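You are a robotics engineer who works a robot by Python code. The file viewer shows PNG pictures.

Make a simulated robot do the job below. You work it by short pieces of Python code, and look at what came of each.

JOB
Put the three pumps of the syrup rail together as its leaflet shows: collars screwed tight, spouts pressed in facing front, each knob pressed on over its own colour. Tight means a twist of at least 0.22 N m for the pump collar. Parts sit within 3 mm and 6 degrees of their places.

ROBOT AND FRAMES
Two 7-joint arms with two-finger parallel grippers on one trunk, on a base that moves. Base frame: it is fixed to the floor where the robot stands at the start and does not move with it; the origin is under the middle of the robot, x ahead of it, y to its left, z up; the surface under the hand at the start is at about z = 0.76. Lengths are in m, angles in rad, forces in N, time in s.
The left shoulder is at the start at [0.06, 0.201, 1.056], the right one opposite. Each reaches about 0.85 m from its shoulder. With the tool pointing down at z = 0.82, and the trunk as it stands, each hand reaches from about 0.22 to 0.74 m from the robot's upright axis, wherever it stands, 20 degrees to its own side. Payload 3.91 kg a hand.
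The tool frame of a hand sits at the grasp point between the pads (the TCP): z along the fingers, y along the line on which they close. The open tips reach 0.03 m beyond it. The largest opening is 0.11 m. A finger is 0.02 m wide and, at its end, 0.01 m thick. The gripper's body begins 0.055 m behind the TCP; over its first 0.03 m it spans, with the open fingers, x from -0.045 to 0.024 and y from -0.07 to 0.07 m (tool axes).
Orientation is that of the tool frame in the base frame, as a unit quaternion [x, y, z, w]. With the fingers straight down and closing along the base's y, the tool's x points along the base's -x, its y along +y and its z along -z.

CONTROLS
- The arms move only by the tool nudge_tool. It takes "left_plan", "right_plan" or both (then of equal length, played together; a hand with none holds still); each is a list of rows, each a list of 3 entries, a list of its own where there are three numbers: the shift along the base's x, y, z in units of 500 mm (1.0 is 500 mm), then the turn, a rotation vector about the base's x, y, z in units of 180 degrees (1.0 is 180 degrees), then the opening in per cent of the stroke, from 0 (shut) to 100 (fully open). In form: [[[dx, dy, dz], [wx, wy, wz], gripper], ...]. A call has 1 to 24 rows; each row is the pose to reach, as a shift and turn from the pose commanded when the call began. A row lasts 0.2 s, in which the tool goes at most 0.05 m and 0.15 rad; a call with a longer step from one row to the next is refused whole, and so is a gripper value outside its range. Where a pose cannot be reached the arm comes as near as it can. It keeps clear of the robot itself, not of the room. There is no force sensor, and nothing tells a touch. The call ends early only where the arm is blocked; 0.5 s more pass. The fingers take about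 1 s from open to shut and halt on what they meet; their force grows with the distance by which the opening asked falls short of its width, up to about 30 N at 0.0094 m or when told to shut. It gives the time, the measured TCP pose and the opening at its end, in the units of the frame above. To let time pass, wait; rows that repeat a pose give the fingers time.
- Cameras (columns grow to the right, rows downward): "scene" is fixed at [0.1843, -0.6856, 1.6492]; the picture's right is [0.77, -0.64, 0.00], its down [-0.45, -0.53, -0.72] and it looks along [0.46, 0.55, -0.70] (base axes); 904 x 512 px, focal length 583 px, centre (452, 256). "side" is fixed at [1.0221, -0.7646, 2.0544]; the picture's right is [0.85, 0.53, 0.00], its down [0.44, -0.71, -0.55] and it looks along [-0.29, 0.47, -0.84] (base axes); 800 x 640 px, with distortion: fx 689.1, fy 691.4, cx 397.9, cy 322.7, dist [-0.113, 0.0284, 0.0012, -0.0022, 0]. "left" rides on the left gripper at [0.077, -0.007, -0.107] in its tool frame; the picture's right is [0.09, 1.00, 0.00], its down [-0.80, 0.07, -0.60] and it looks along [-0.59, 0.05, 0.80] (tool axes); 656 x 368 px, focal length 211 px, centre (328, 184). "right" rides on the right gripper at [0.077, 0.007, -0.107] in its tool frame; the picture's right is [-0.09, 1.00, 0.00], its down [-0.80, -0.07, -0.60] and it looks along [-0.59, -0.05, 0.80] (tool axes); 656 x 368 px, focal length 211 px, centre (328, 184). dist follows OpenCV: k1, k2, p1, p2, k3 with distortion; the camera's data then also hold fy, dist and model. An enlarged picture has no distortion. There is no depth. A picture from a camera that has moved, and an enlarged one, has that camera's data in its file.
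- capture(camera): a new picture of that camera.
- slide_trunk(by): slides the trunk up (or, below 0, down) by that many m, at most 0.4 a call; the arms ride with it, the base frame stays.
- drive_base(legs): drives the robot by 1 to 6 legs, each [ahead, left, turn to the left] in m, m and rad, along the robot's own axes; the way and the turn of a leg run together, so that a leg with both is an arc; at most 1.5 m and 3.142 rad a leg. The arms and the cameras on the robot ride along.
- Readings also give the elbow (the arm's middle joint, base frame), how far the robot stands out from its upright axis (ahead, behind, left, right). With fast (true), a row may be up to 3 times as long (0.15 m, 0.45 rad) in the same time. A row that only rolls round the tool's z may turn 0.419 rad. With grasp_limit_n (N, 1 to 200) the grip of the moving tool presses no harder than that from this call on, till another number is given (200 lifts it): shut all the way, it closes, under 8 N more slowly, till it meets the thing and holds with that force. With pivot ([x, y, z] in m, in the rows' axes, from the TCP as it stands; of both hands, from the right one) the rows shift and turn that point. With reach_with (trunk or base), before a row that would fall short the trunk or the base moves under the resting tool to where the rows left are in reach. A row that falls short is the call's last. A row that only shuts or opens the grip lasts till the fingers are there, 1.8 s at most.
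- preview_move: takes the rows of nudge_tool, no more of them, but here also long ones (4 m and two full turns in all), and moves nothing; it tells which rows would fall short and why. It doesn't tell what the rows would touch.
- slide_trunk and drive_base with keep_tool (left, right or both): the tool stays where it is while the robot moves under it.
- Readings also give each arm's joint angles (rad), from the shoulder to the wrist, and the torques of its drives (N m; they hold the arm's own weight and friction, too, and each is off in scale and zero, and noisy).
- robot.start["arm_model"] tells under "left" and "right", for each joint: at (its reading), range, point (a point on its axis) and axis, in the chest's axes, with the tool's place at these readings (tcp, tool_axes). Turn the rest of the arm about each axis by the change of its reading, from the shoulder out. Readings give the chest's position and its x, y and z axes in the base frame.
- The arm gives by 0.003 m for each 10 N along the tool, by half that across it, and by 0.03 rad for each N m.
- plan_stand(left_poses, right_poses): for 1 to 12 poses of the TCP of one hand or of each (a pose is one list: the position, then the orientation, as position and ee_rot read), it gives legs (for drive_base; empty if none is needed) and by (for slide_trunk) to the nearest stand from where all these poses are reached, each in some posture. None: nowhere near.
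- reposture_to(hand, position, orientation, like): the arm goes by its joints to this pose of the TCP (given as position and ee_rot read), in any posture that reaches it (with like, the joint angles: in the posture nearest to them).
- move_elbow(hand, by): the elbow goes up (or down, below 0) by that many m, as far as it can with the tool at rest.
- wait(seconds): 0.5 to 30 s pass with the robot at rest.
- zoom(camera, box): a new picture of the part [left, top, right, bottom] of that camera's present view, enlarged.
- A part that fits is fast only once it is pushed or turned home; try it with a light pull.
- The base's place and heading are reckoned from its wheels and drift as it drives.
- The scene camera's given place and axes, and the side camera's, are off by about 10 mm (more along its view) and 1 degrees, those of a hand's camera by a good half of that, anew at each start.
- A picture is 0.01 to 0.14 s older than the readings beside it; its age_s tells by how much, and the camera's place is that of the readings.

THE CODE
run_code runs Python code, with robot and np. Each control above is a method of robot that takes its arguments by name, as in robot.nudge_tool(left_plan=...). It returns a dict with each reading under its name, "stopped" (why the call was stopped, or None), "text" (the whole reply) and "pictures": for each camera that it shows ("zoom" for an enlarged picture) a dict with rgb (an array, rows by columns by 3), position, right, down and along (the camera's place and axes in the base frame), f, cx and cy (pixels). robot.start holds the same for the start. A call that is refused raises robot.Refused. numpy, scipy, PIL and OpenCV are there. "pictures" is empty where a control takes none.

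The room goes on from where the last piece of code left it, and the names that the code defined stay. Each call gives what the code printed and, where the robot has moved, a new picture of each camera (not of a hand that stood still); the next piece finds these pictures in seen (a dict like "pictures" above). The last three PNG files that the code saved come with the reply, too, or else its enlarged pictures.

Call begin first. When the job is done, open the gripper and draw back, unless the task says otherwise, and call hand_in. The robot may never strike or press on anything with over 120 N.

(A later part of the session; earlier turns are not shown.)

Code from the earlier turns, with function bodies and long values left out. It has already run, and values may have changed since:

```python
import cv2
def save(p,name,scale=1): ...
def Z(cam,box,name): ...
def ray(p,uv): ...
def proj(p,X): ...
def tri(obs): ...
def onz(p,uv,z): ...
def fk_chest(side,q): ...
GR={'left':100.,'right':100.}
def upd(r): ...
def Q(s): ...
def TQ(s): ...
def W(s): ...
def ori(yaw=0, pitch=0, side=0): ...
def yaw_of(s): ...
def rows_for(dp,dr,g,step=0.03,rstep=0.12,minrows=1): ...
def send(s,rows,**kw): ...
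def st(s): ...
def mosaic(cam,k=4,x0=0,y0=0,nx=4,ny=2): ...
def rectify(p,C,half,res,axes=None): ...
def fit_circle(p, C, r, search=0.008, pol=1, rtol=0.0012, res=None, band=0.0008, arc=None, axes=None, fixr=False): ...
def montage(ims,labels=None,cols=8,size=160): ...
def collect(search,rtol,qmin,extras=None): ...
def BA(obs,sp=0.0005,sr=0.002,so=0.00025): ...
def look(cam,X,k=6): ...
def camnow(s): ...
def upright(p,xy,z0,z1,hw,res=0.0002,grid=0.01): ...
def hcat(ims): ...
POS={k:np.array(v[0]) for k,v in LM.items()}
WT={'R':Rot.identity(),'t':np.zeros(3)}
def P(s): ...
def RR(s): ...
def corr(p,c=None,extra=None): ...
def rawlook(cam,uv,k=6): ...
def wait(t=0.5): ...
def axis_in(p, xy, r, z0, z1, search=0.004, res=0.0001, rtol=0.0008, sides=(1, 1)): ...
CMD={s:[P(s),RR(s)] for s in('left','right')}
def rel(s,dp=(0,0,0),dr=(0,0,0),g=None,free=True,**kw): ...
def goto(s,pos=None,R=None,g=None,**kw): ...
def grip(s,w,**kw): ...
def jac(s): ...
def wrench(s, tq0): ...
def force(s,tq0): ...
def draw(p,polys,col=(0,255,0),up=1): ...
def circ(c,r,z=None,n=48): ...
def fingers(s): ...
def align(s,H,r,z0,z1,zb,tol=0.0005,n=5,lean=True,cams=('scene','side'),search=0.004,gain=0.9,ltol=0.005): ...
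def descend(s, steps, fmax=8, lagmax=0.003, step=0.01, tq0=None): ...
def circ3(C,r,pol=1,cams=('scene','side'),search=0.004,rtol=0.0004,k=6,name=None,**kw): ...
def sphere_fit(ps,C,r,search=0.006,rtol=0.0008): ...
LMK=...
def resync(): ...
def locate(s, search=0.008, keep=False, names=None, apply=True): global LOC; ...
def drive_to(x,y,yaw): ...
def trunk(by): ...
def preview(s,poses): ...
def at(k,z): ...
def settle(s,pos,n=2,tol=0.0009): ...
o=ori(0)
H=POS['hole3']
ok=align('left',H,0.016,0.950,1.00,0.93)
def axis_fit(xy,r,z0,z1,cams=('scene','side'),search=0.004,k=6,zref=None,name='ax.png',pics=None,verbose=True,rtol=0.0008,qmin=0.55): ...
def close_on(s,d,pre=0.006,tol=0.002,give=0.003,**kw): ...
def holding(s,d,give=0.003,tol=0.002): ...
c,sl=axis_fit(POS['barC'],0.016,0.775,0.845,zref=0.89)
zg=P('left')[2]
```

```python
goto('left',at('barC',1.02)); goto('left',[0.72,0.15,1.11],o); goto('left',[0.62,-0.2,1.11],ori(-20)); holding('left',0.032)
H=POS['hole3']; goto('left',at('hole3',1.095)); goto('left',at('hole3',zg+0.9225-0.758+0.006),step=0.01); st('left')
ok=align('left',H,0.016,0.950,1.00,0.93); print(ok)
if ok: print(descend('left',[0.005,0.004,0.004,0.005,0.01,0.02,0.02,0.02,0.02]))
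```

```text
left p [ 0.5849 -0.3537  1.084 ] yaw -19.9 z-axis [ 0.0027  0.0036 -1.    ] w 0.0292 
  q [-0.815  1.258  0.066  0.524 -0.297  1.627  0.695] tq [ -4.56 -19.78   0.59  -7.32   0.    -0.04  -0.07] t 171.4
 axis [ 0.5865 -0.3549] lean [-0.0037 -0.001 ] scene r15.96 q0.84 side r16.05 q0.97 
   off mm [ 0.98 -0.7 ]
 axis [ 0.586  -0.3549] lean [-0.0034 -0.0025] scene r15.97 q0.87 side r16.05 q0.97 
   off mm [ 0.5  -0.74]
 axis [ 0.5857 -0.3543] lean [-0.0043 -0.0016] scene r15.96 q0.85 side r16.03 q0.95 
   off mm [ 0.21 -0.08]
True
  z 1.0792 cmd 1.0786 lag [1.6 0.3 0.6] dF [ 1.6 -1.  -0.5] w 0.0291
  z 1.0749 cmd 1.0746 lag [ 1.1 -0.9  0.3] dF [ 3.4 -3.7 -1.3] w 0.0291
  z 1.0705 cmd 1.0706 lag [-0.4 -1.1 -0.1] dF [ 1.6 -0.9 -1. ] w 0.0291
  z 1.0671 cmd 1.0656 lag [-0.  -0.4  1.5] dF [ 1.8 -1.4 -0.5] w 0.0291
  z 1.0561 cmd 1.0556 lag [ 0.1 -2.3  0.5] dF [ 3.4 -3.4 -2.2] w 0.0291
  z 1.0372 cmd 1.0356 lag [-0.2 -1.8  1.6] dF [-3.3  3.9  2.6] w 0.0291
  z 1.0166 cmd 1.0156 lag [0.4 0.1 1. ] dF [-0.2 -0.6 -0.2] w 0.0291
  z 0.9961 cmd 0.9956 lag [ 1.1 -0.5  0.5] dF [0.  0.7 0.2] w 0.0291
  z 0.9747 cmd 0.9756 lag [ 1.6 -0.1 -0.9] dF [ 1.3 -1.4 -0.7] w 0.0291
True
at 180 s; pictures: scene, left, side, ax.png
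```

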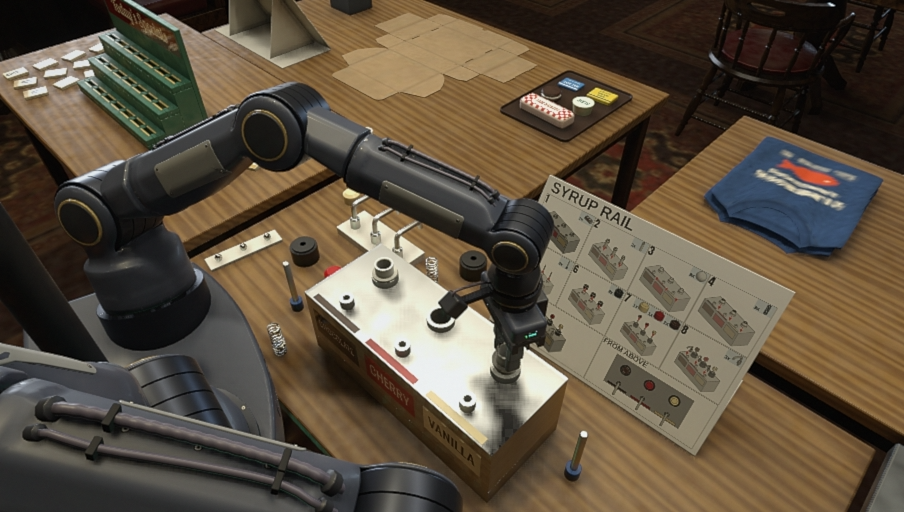

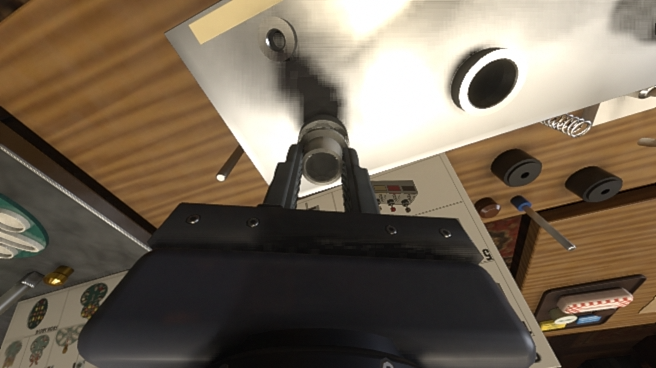

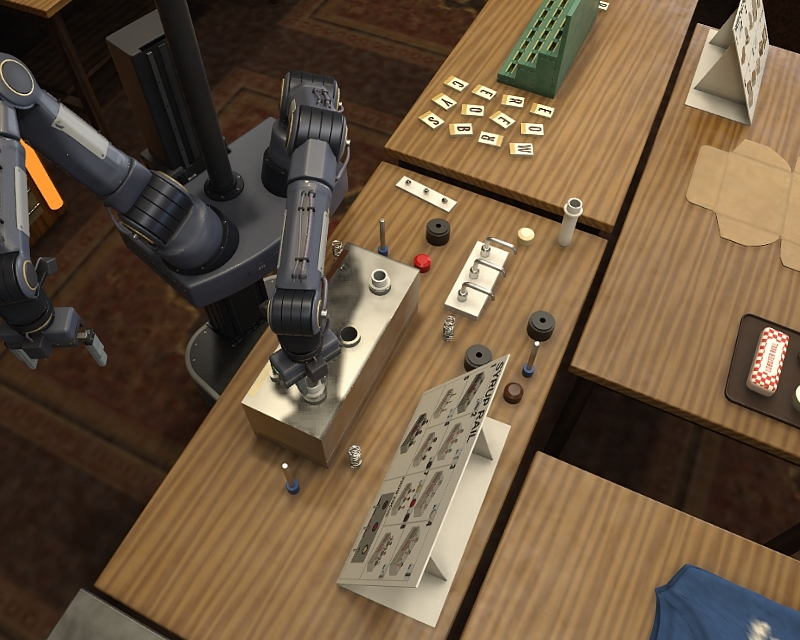

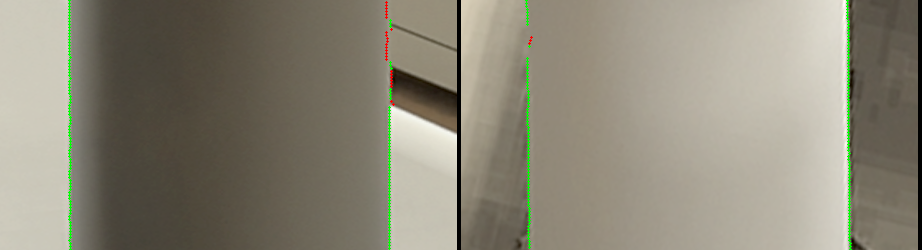

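```python
def seat_barrel():
    descend('left',[0.008]); 
    descend('left',[0.002]*7,fmax=7,lagmax=0.0025)
    rel('left',[0,0,max(0,P('left')[2]-CMD['left'][0][2]-0.0005)],free=False)
    grip('left',0.06); rel('left',[0,0,0.08])
seat_barrel()
goto('left',[0.72,0.2,1.05],o)
M3=circ3(at('hole3',0.9465),0.0123)
c,sl=axis_fit(POS['barB'],0.016,0.775,0.845,zref=0.89); POS['barB'][:2]=c; LMK.pop('barB')
o2=ori(15)
assert preview('left',[(at('barB',0.97),o2),(at('barB',0.908),o2),(at('barB',1.02),o2),([0.72,0.2,1.11],o)])
goto('left',at('barB',0.97),o2); goto('left',at('barB',0.93)); goto('left',at('barB',0.912),step=0.01); settle('left',at('barB',0.912)); st('left')
close_on('left',0.032); zg=P('left')[2]
rel('left',[0,0,0.02],step=0.01); holding('left',0.032)
goto('left',at('barB',1.02)); goto('left',[0.72,0.2,1.11],o); goto('left',[0.60,-0.18,1.11],ori(-20)); holding('left',0.032)
H=POS['hole2']; goto('left',at('hole2',1.095)); goto('left',at('hole2',zg+0.9225-0.758+0.006),step=0.01); st('left')
ok=align('left',H,0.016,0.950,1.00,0.93); print(ok)
if ok: print(descend('left',[0.005,0.004,0.004,0.005,0.01,0.02,0.02,0.02,0.02]))
```

```text
z 0.9674 cmd 0.9676 lag [-0.  -1.  -0.2] dF [-1.8  2.7  1.7] w 0.0291
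  z 0.9653 cmd 0.9656 lag [-0.   1.  -0.3] dF [ 0.8 -1.2 -1.4] w 0.0291
  z 0.9634 cmd 0.9636 lag [-0.2 -0.5 -0.2] dF [ 0.2 -0.6 -0.9] w 0.0291
  z 0.9616 cmd 0.9616 lag [-1.  -0.4  0. ] dF [ 1.1 -3.5 -2.6] w 0.0291
  z 0.9616 cmd 0.9596 lag [-1.2 -0.2  2. ] dF [ 0.7 -1.3 -6.1] w 0.0291
  z 0.9615 cmd 0.9576 lag [-1.1 -0.2  3.9] dF [  3.   -4.5 -11.1] w 0.0291
  circle [ 0.5842 -0.3542  0.9467] res [0.0001, 0.0001] r [np.float64(12.28), np.float64(12.33)] q [np.float64(1.0), np.float64(1.0)]
 axis [0.8028 0.3509] lean [ 0.0006 -0.0013] scene r16.14 q1.00 side r16.05 q1.00 
every row is in reach
left p [0.8031 0.3502 0.9124] yaw 14.9 z-axis [ 0.0047 -0.0054 -1.    ] w 0.0599 
  q [ 0.431  0.979 -0.194  0.799 -0.147  1.194 -0.049] tq [ -5.71 -19.37   0.38  -6.79   0.05   0.09  -0.07] t 194.7
grip width 0.0294 at [0.8028 0.3522 0.9112]
left p [ 0.5717 -0.2206  1.0821] yaw -20.0 z-axis [-0.002   0.0003 -1.    ] w 0.0295 
  q [-0.677  0.803  0.084  1.285 -0.328  1.311  0.695] tq [ -4.21 -14.61   1.47  -6.92   0.03   0.06  -0.07] t 205.9
 axis [ 0.5706 -0.2215] lean [0.0009 0.0016] scene r16.00 q0.99 side r16.02 q1.00 
   off mm [-0.51 -1.98]
 axis [ 0.5712 -0.2195] lean [0.002  0.0016] scene r15.93 q0.99 side r15.99 q1.00 
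   off mm [0.11 0.  ]
True
  z 1.0776 cmd 1.0768 lag [-0.1 -0.6  0.8] dF [-0.4  0.1  0.3] w 0.0295
  z 1.0719 cmd 1.0728 lag [-0.1 -1.1 -0.9] dF [ 0.8 -1.1  0.1] w 0.0295
  z 1.0685 cmd 1.0688 lag [-0.  -1.2 -0.3] dF [ 0.3 -0.3 -0.1] w 0.0295
  z 1.0645 cmd 1.0638 lag [0.5 0.7 0.7] dF [ 0.2 -0.1 -0.2] w 0.0295
  z 1.0540 cmd 1.0538 lag [ 0.6 -0.3  0.2] dF [ 1.4 -2.  -1.2] w 0.0295
  z 1.0339 cmd 1.0338 lag [ 0.1 -0.8  0.1] dF [-2.6  2.6  2.1] w 0.0295
  z 1.0134 cmd 1.0138 lag [ 1.4  1.3 -0.4] dF [-0.3  1.2  0.7] w 0.0295
  z 0.9931 cmd 0.9938 lag [-1.   0.2 -0.7] dF [-1.3  0.9  1.4] w 0.0295
  z 0.9733 cmd 0.9738 lag [-1.8  1.3 -0.5] dF [ 1.3 -0.4 -2.5] w 0.0295
True
at 214 s; pictures: scene, left, side, ax.png
```

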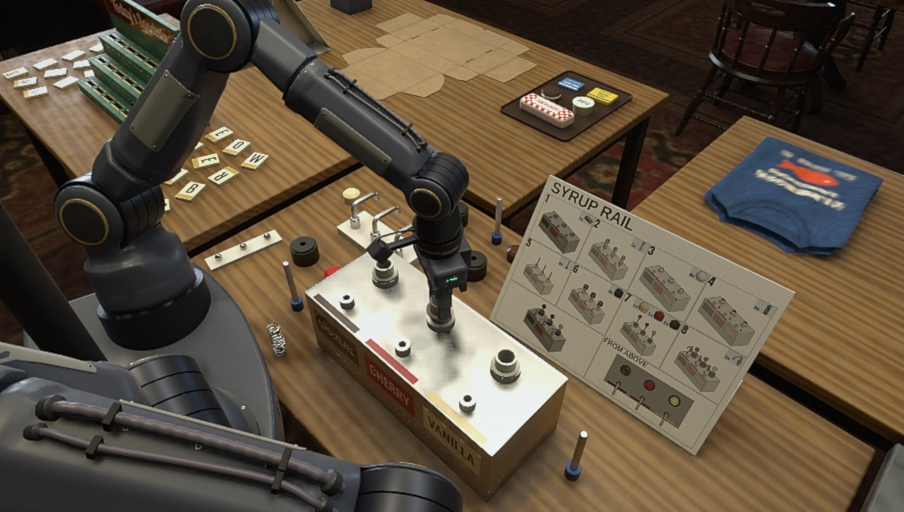

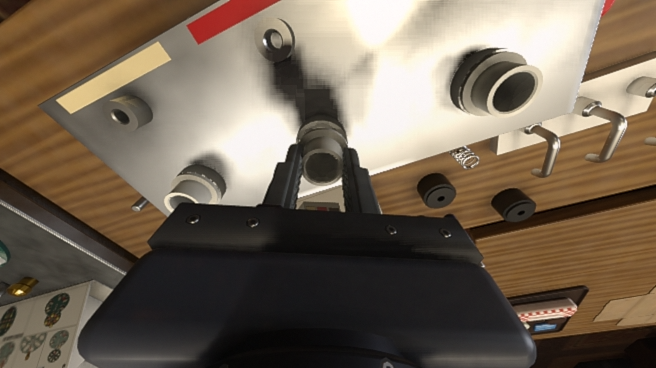

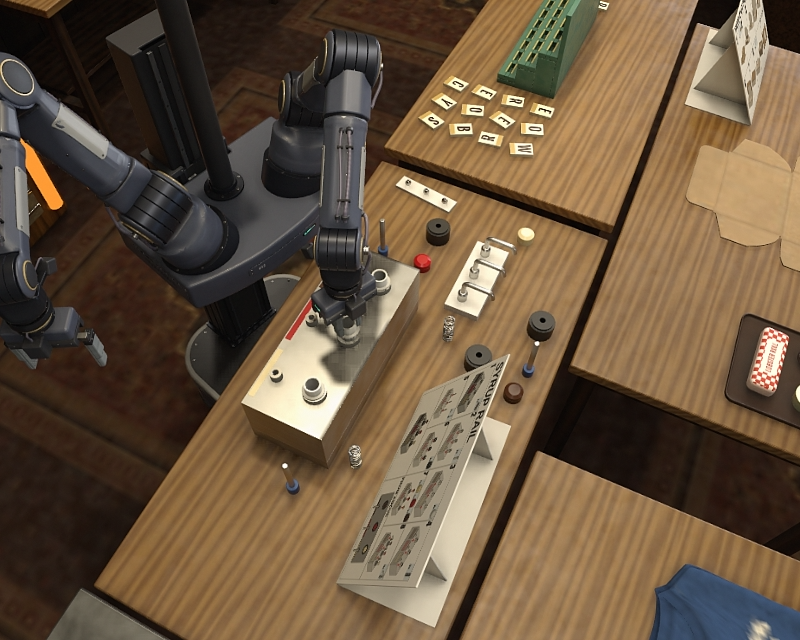

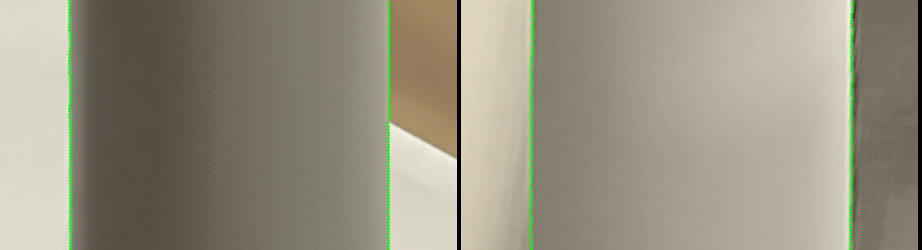

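```python
seat_barrel()
goto('left',[0.55,0.15,1.05],o)
def rail_check():
    for k in('sock1','sock2','sock3'):
        X=circ3(POS[k],0.0062,search=0.003); print(k,'moved mm',np.round((X-POS[k])*1e3,2))
rail_check()
MO=[circ3(at('hole%d'%i,0.9465),0.0123) for i in(1,2,3)]
for k in('hole2','hole3'): LMK.pop(k)
for i in range(3): LMK['mouth%d'%(i+1)]=(MO[i].copy(),0.0123,1)
print(preview('left',[(at('ballC',0.9),o),(at('ballC',0.80),o),(at('ballB',0.80),o),(at('ballA',0.80),o)]))
goto('left',at('ballC',0.95),o,g=30); goto('left',at('ballC',0.85)); st('left')
B=POS['ballC']
save(hcat([upright(look(c_,B,10),B,0.745,0.80,0.025,res=0.0001,grid=0.005) for c_ in('scene','side','left')]),'z1.png')
```

```text
z 0.9656 cmd 0.9658 lag [ 0.1  0.5 -0.2] dF [-0.8  0.6  2.4] w 0.0295
  z 0.9631 cmd 0.9638 lag [-0.2  0.9 -0.7] dF [-1.   1.9  0.7] w 0.0295
  z 0.9609 cmd 0.9618 lag [-0.7  0.2 -0.9] dF [ 0.4 -0.3 -2. ] w 0.0295
  z 0.9601 cmd 0.9598 lag [0.2 1.  0.3] dF [ 1.4 -0.9 -4.4] w 0.0295
  z 0.9600 cmd 0.9578 lag [0.1 0.9 2.2] dF [ 0.1 -1.7 -9.8] w 0.0295
  circle [ 0.4749 -0.0937  0.9274] res [0.0, 0.0] r [np.float64(6.17), np.float64(6.21)] q [np.float64(0.82), np.float64(0.71)]
sock1 moved mm [-0.01  0.08  0.26]
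  circle [ 0.4893 -0.2284  0.9276] res [0.0, 0.0] r [np.float64(6.11), np.float64(6.23)] q [np.float64(1.0), np.float64(0.85)]
sock2 moved mm [-0.08  0.05  0.23]
  circle [ 0.5037 -0.363   0.9277] res [0.0, 0.0] r [np.float64(6.14), np.float64(6.23)] q [np.float64(1.0), np.float64(0.89)]
sock3 moved mm [-0.04 -0.11  0.06]
  circle [ 0.5563 -0.0856  0.9465] res [0.0, 0.0] r [np.float64(12.23), np.float64(12.31)] q [np.float64(0.99), np.float64(1.0)]
  circle [ 0.5713 -0.2184  0.9466] res [0.0, 0.0] r [np.float64(12.25), np.float64(12.3)] q [np.float64(1.0), np.float64(1.0)]
  circle [ 0.5842 -0.3542  0.9467] res [0.0001, 0.0001] r [np.float64(12.28), np.float64(12.33)] q [np.float64(1.0), np.float64(1.0)]
every row is in reach
True
left p [0.4984 0.3029 0.8501] yaw 0.1 z-axis [ 0.002  0.002 -1.   ] w 0.0335 
  q [ 0.403  0.485 -0.417  2.166 -0.22   0.286 -0.372] tq [ -3.27 -11.18  -0.2   -1.91  -0.01   0.05  -0.04] t 225.8
at 226 s; pictures: scene, left, side, z1.png
```

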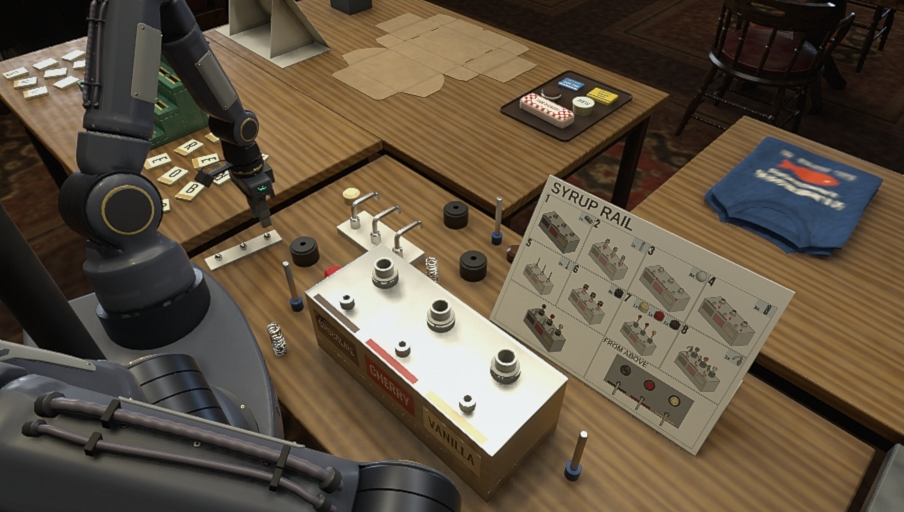

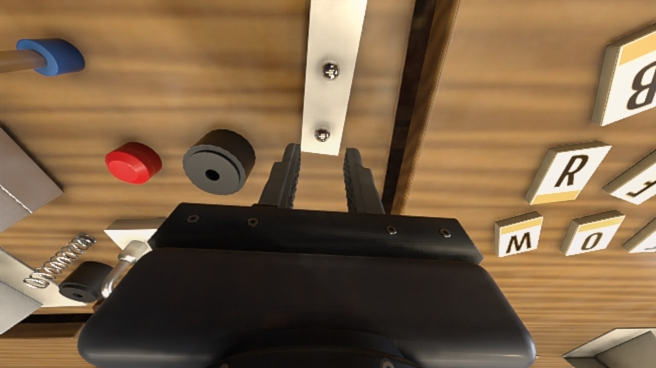

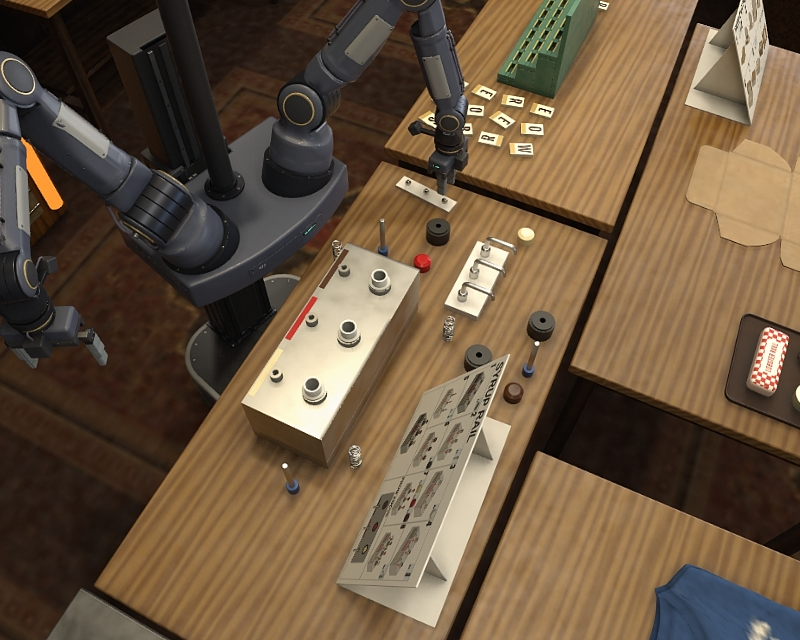

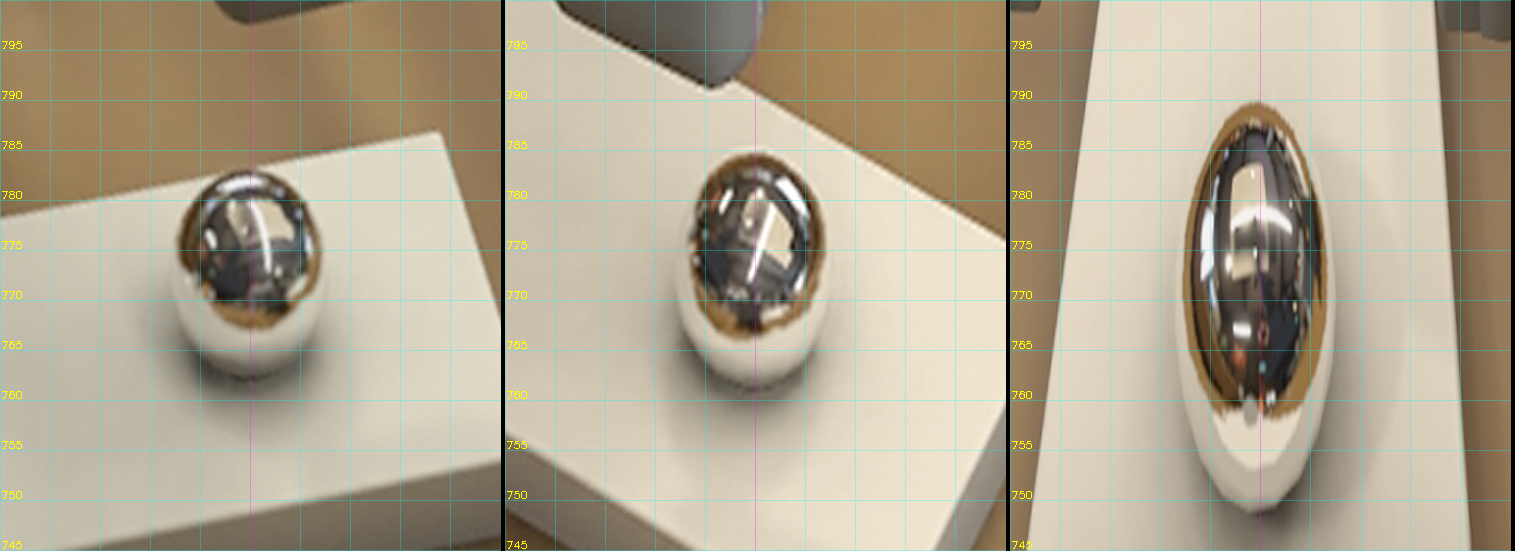

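```python
def corner(p,X,win=12):
    g=cv2.cvtColor(np.ascontiguousarray(p['rgb']),cv2.COLOR_RGB2GRAY)
    uv=proj(p,X)-0.5
    c=cv2.cornerSubPix(g,np.array([[uv]],np.float32),(win,win),(-1,-1),(3,50,0.01))[0,0]+0.5
    return c
ps=[look(c_,[0.44,0.305,0.766],6) for c_ in('scene','side')]
ims=[draw(p,[circ(POS[k],0.008,0.7725) for k in('ballA','ballB','ballC')]) for p in ps]
save(hcat(ims),'z1.png')
```

```text
at 226 s; pictures: z1.png
```

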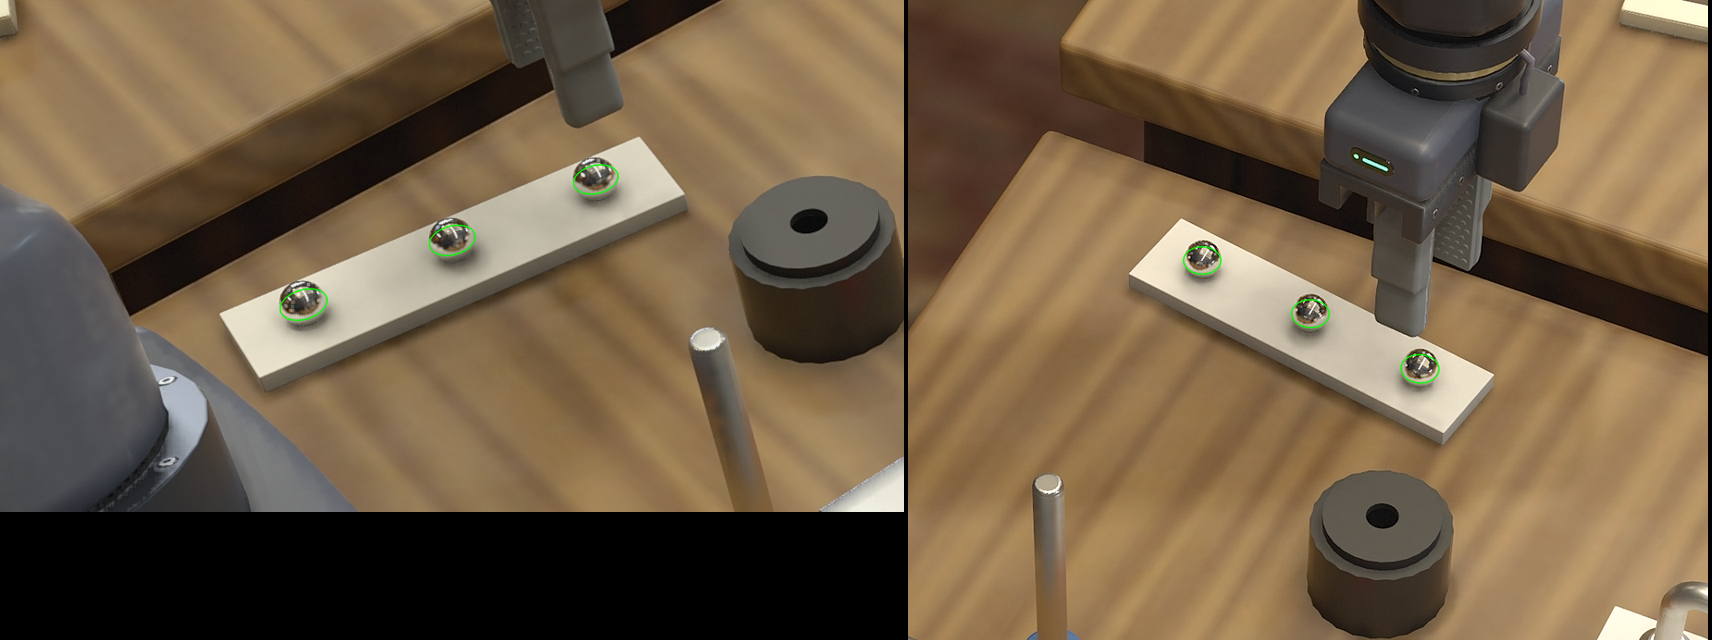

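```python
for a,b in [((220.5,316.5),(1181.5-908,219.5)),((640,138),(1493.5-908,376)),((685,194),(1442.5-908,434)),((264,377),(1129.5-908,274.5)),((687,208),(1442-908,444)),((267,390),(1130-908,287))]:
    print(tri([(ps[0],a),(ps[1],b)]))
for k in('ballA','ballB','ballC'): POS[k][2]=0.7725
goto('left',at('ballC',0.815),g=30); goto('left',at('ballC',0.803),step=0.005); settle('left',at('ballC',0.803)); st('left')
X=P('left')+[0,0,-0.03]
save(hcat([draw(look(c_,X,k),fingers('left')+[circ(POS['ballC'],0.008)]) for c_,k in(('side',12),('left',5))]),'z1.png')
```

```text
(array([0.3629, 0.3294, 0.765 ]), [0.0003, 0.0003])
(array([0.5228, 0.3205, 0.766 ]), [0.0001, 0.0001])
(array([0.5207, 0.2805, 0.7668]), [0.0002, 0.0002])
(array([0.3621, 0.2879, 0.7673]), [0.0003, 0.0003])
(array([0.5204, 0.2815, 0.7593]), [0.0001, 0.0001])
(array([0.3618, 0.2889, 0.7597]), [0.0003, 0.0003])
left p [0.4973 0.3028 0.8035] yaw 0.2 z-axis [ 0.002  0.002 -1.   ] w 0.0335 
  q [ 0.482  0.642 -0.374  2.135 -0.204  0.154 -0.382] tq [ -2.57 -11.75   0.03  -1.71  -0.07  -0.07  -0.07] t 227.7
at 228 s; pictures: scene, left, side, z1.png
```

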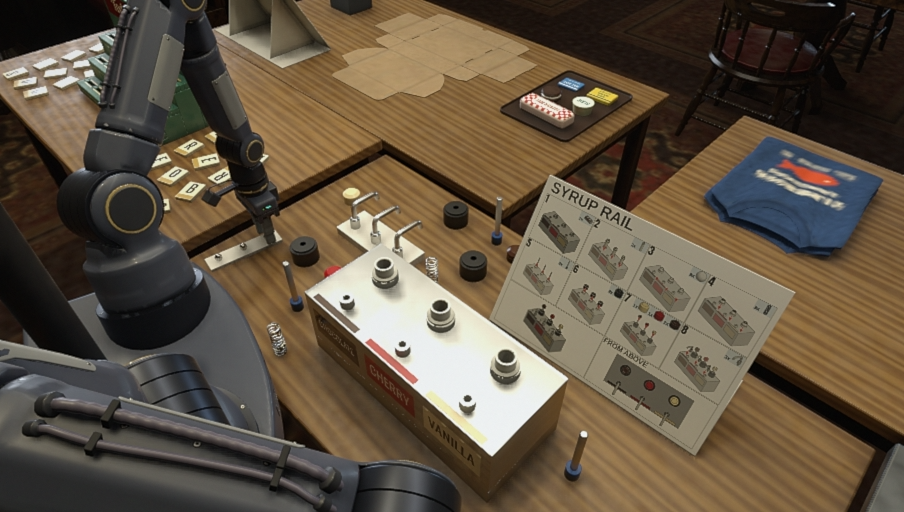

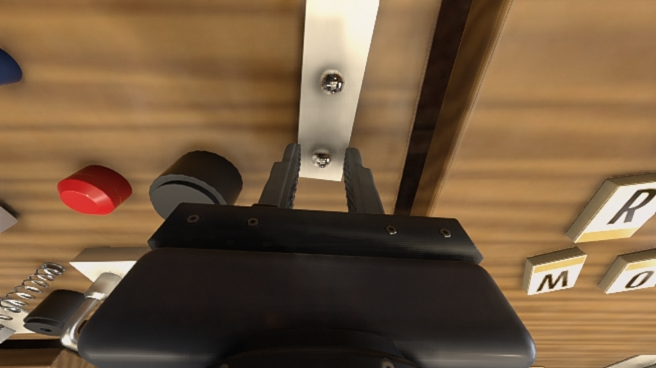

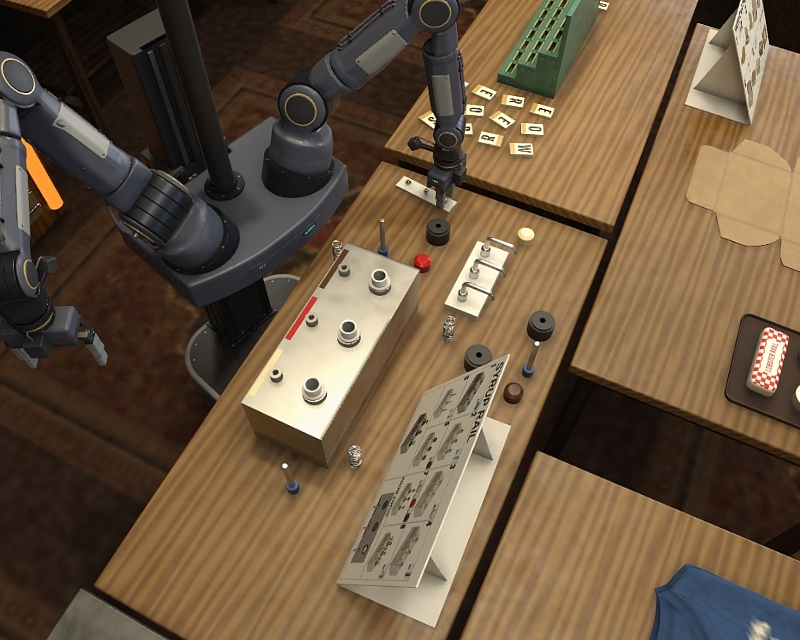

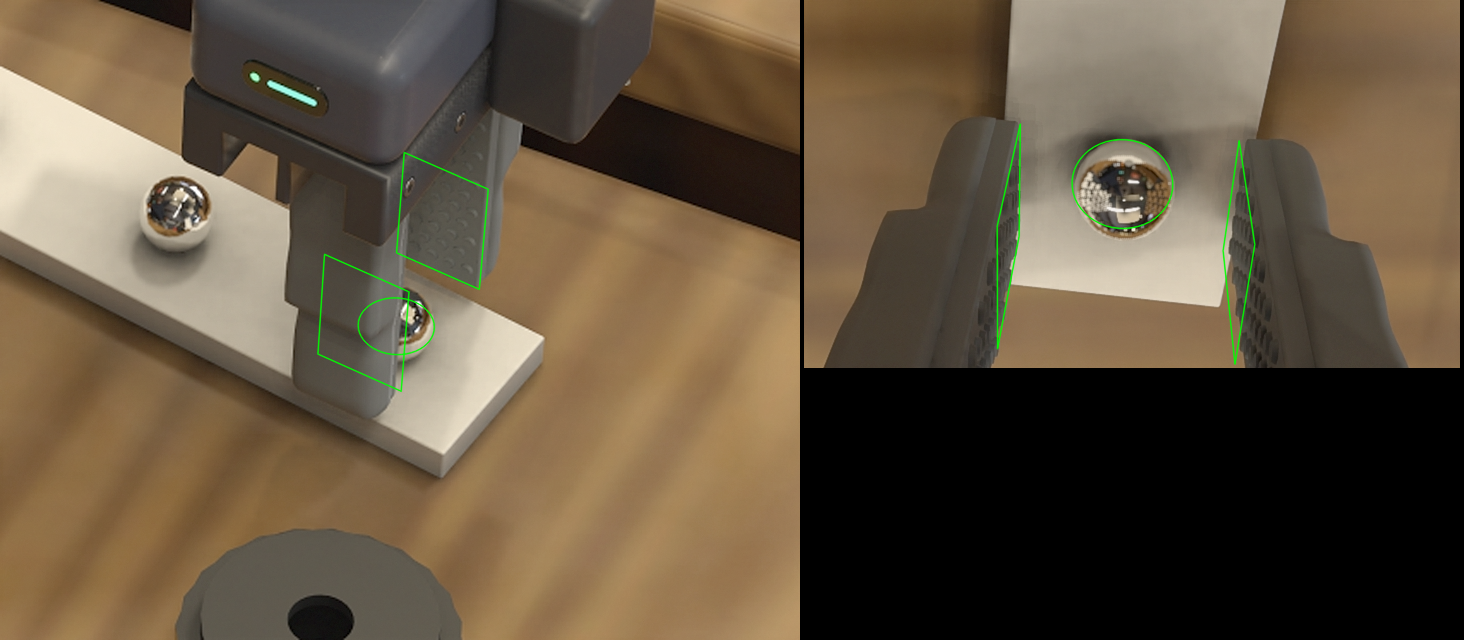

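```python
descend('left',[0.003,CMD['left'][0][2]-0.003-0.7975],step=0.004)
close_on('left',0.016,give=0.0015,grasp_limit_n=12); zg=P('left')[2]
rel('left',[0,0,0.03],step=0.008); holding('left',0.016,0.0015); print(W('left'))
X=P('left')+[0,0,-0.025]
save(hcat([draw(look(c_,X,k),fingers('left')+[circ(X,0.008)]) for c_,k in(('side',12),('left',5))]),'z1.png')
```

```text
z 0.8010 cmd 0.8001 lag [-0.6 -0.7  0.9] dF [ 0.4 -0.8  0. ] w 0.0335
  z 0.7974 cmd 0.7975 lag [-1.5  1.2 -0.1] dF [ 0.3 -0.5 -1.1] w 0.033
grip width 0.0147 at [0.4961 0.3034 0.7974]
0.0148
at 232 s; pictures: scene, left, side, z1.png
```

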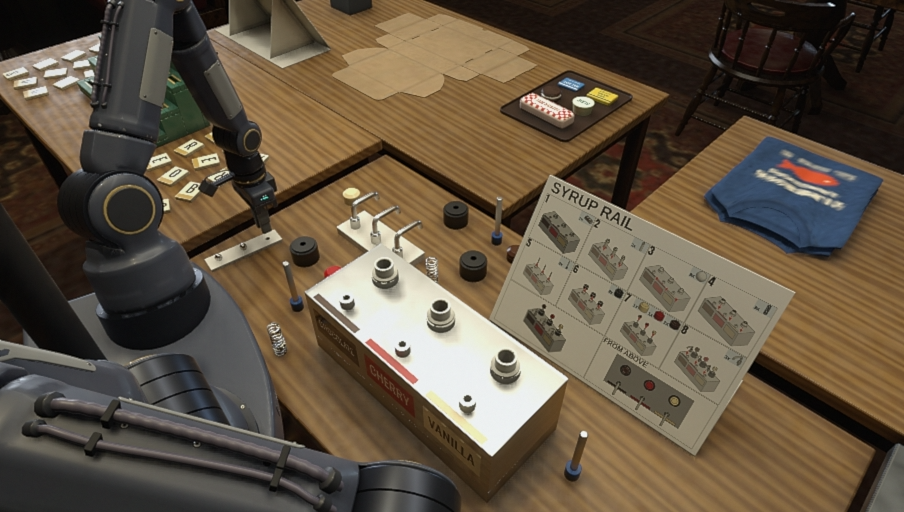

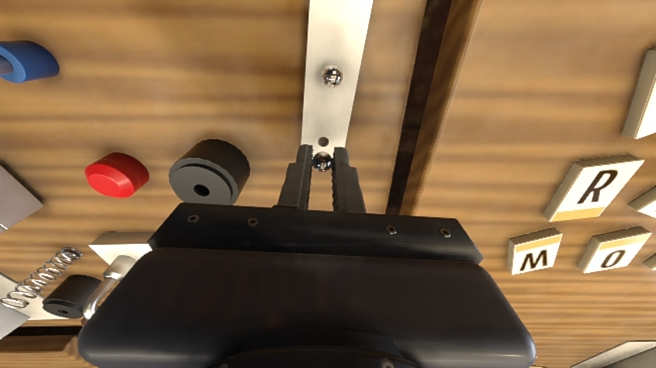

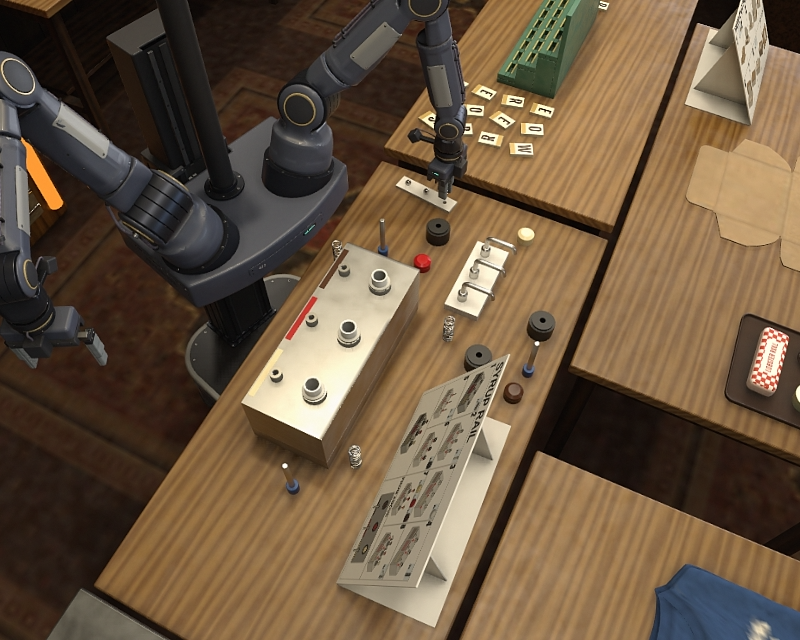

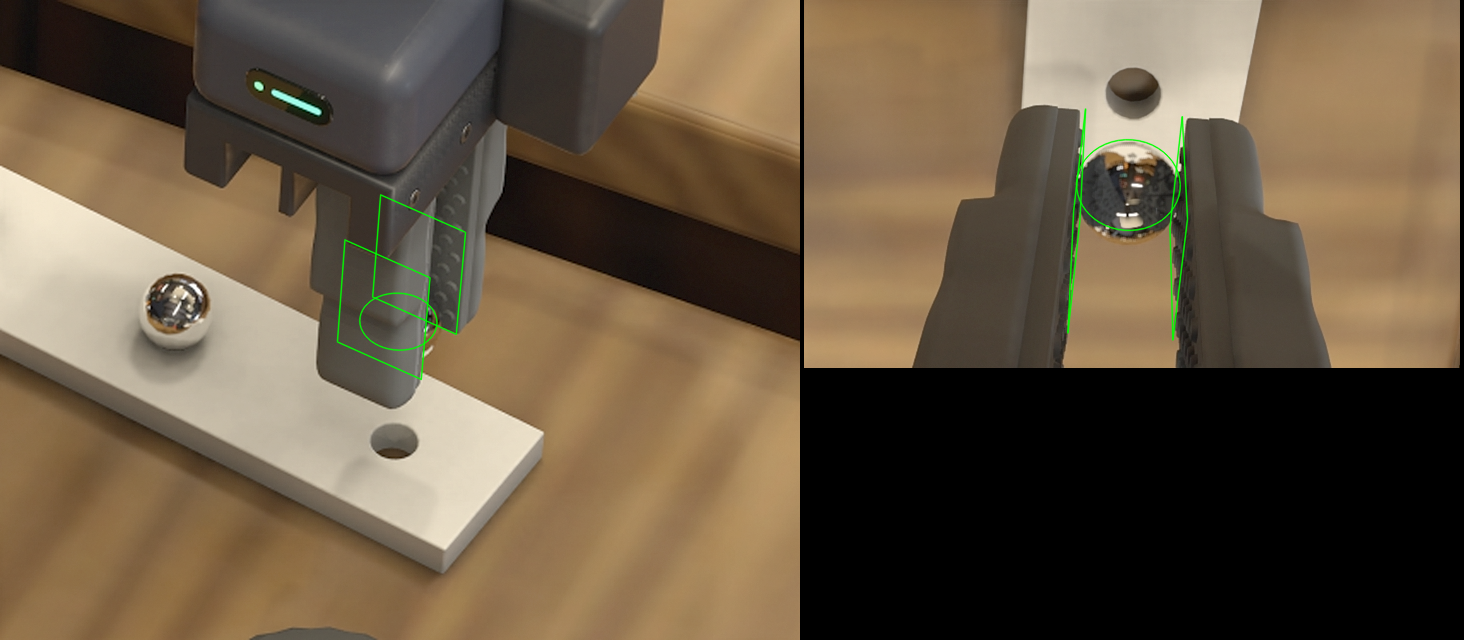

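```python
def ball_over(i,yaw):
    p=P('left'); goto('left',[p[0],p[1],0.93]); goto('left',[0.53,0.2,1.02],ori(0))
    m=MO[i]; goto('left',[m[0],m[1],1.02],ori(yaw)); holding('left',0.016,0.0015)
    goto('left',[m[0],m[1],0.99],step=0.015); t=[m[0]-0.0005,m[1],0.9795]; goto('left',t,step=0.005); settle('left',t); st('left')
    X=P('left')+[0,0,-0.025]
    save(hcat([draw(look(c_,X,k),[circ(X,0.008),circ(m,0.0123)]) for c_,k in(('side',12),('left',5))]),'z1.png')
ball_over(2,-20)
```

```text
left p [ 0.5831 -0.3541  0.979 ] yaw -19.9 z-axis [ 0.0043  0.0013 -1.    ] w 0.0148 
  q [-0.777  1.3    0.045  0.77  -0.3    1.333  0.731] tq [ -5.31 -19.52   0.93  -6.91   0.05   0.08  -0.04] t 242.0
at 242 s; pictures: scene, left, side, z1.png
```

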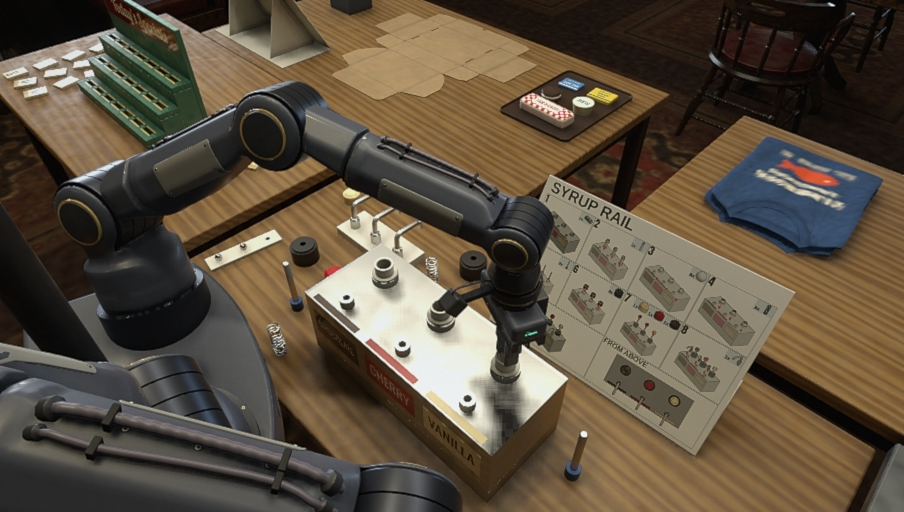

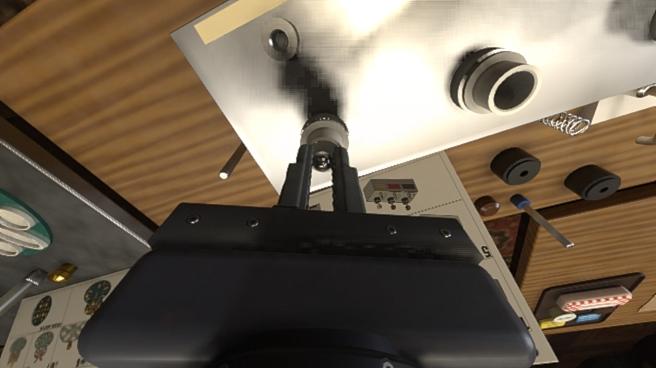

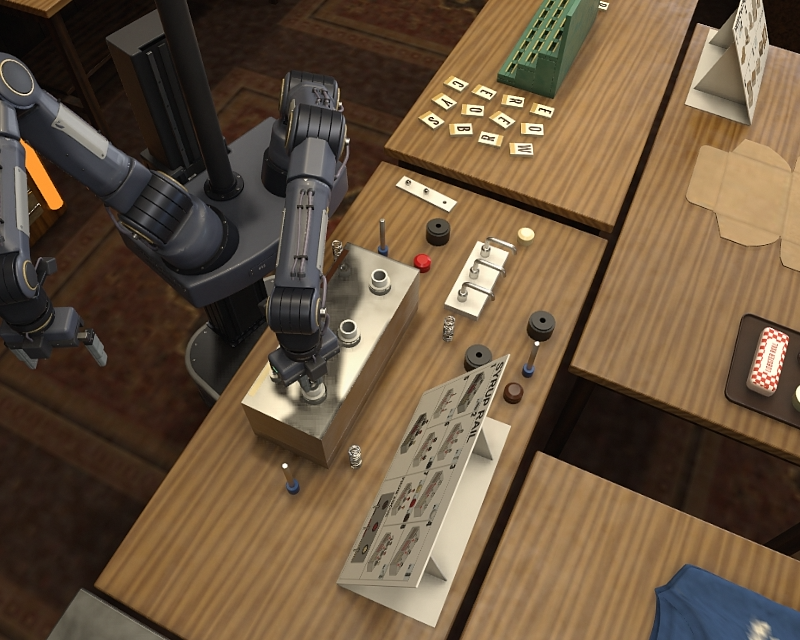

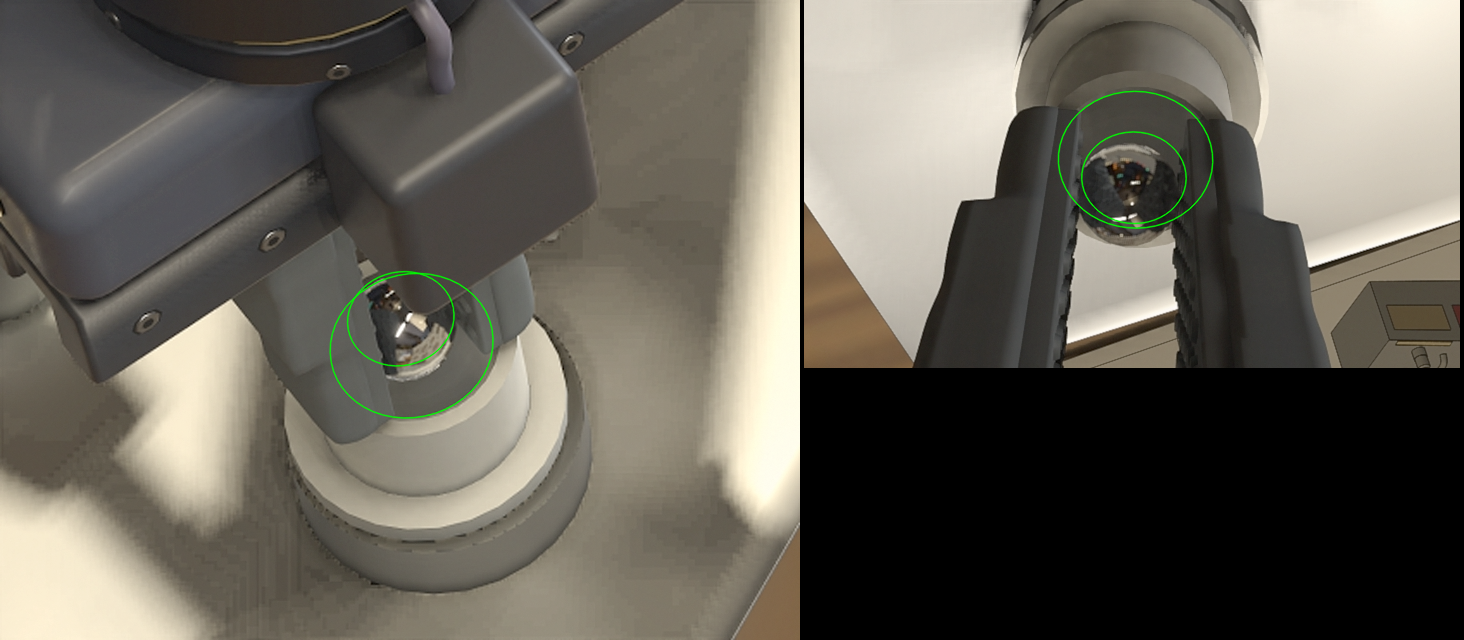

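```python
def peek(s,m,yaw,z=1.02,name='z1.png'):
    R=ori(yaw); off=R.apply(RR(s).inv().apply(camnow(s)['position']-P(s)))
    goto(s,[m[0]-off[0],m[1]-off[1],z],R)
    p=look(s,m,6); im=(255*(p['rgb']/255.)**0.6).astype(np.uint8)
    if name: save(im,name)
    return im
grip('left',0.022,hold=2); wait(0.5); rel('left',[0,0,0.04])
im3=peek('left',MO[2],60)
```

```text
at 248 s; pictures: scene, left, side, z1.png
```

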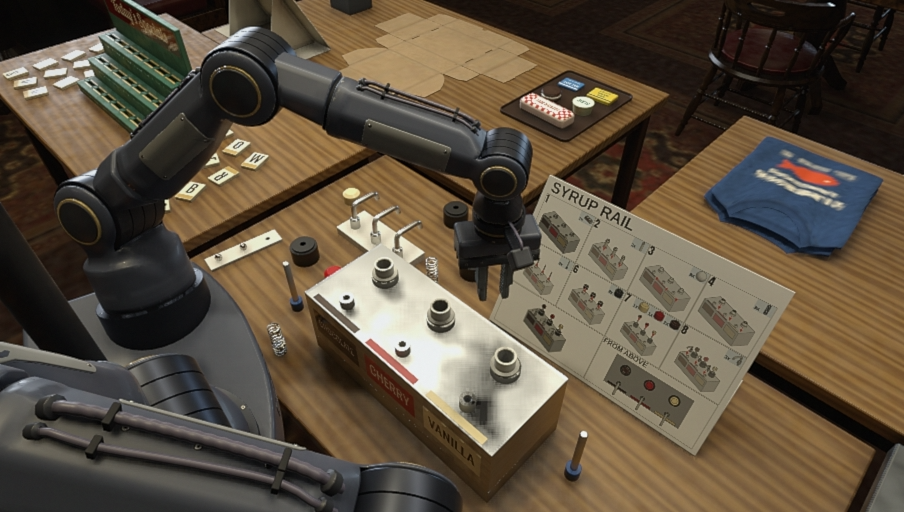

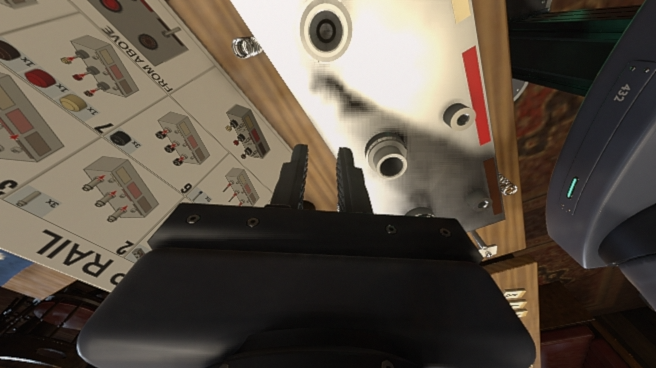

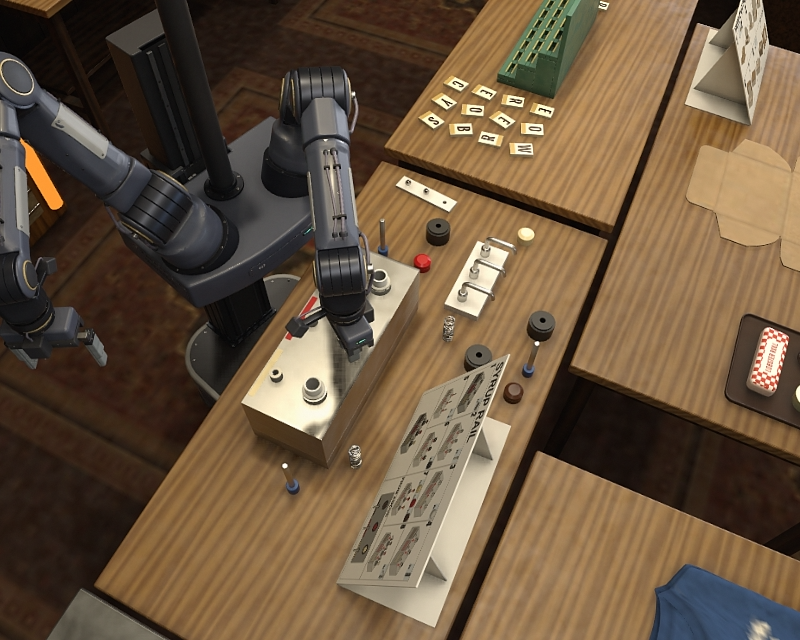

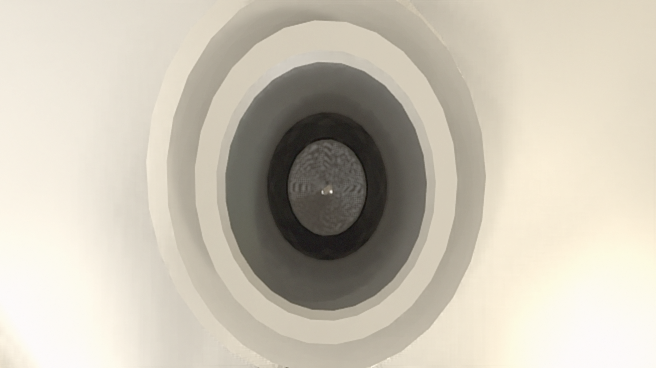

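```python
def pick_ball(k):
    goto('left',[0.53,0.2,1.02],ori(0),g=30); goto('left',at(k,0.93)); goto('left',at(k,0.83)); goto('left',at(k,0.805),step=0.008); settle('left',at(k,0.805))
    assert descend('left',[0.004,CMD['left'][0][2]-0.004-0.7975],step=0.004)
    e=POS[k][:2]-P('left')[:2]; print('off',e)
    assert np.linalg.norm(e)<0.003
    close_on('left',0.016,give=0.0015,grasp_limit_n=12)
    rel('left',[0,0,0.03],step=0.008); holding('left',0.016,0.0015)
pick_ball('ballB'); ball_over(1,-20)
```

```text
z 0.8012 cmd 0.8009 lag [-0.7  1.5  0.3] dF [0.6 0.  0.4] w 0.0331
  z 0.7987 cmd 0.7975 lag [ 0.9 -0.2  1.2] dF [-0.4 -0.4  5.3] w 0.0331
off [-0.0008  0.0002]
grip width 0.0147 at [0.4422 0.305  0.7976]
left p [ 0.5714 -0.2179  0.9795] yaw -20.3 z-axis [ 0.0039 -0.0007 -1.    ] w 0.0147 
  q [-0.677  0.92  -0.014  1.433 -0.309  1.028  0.684] tq [ -5.01 -14.97   1.41  -6.2    0.06   0.11  -0.03] t 270.4
at 270 s; pictures: scene, left, side, z1.png
```

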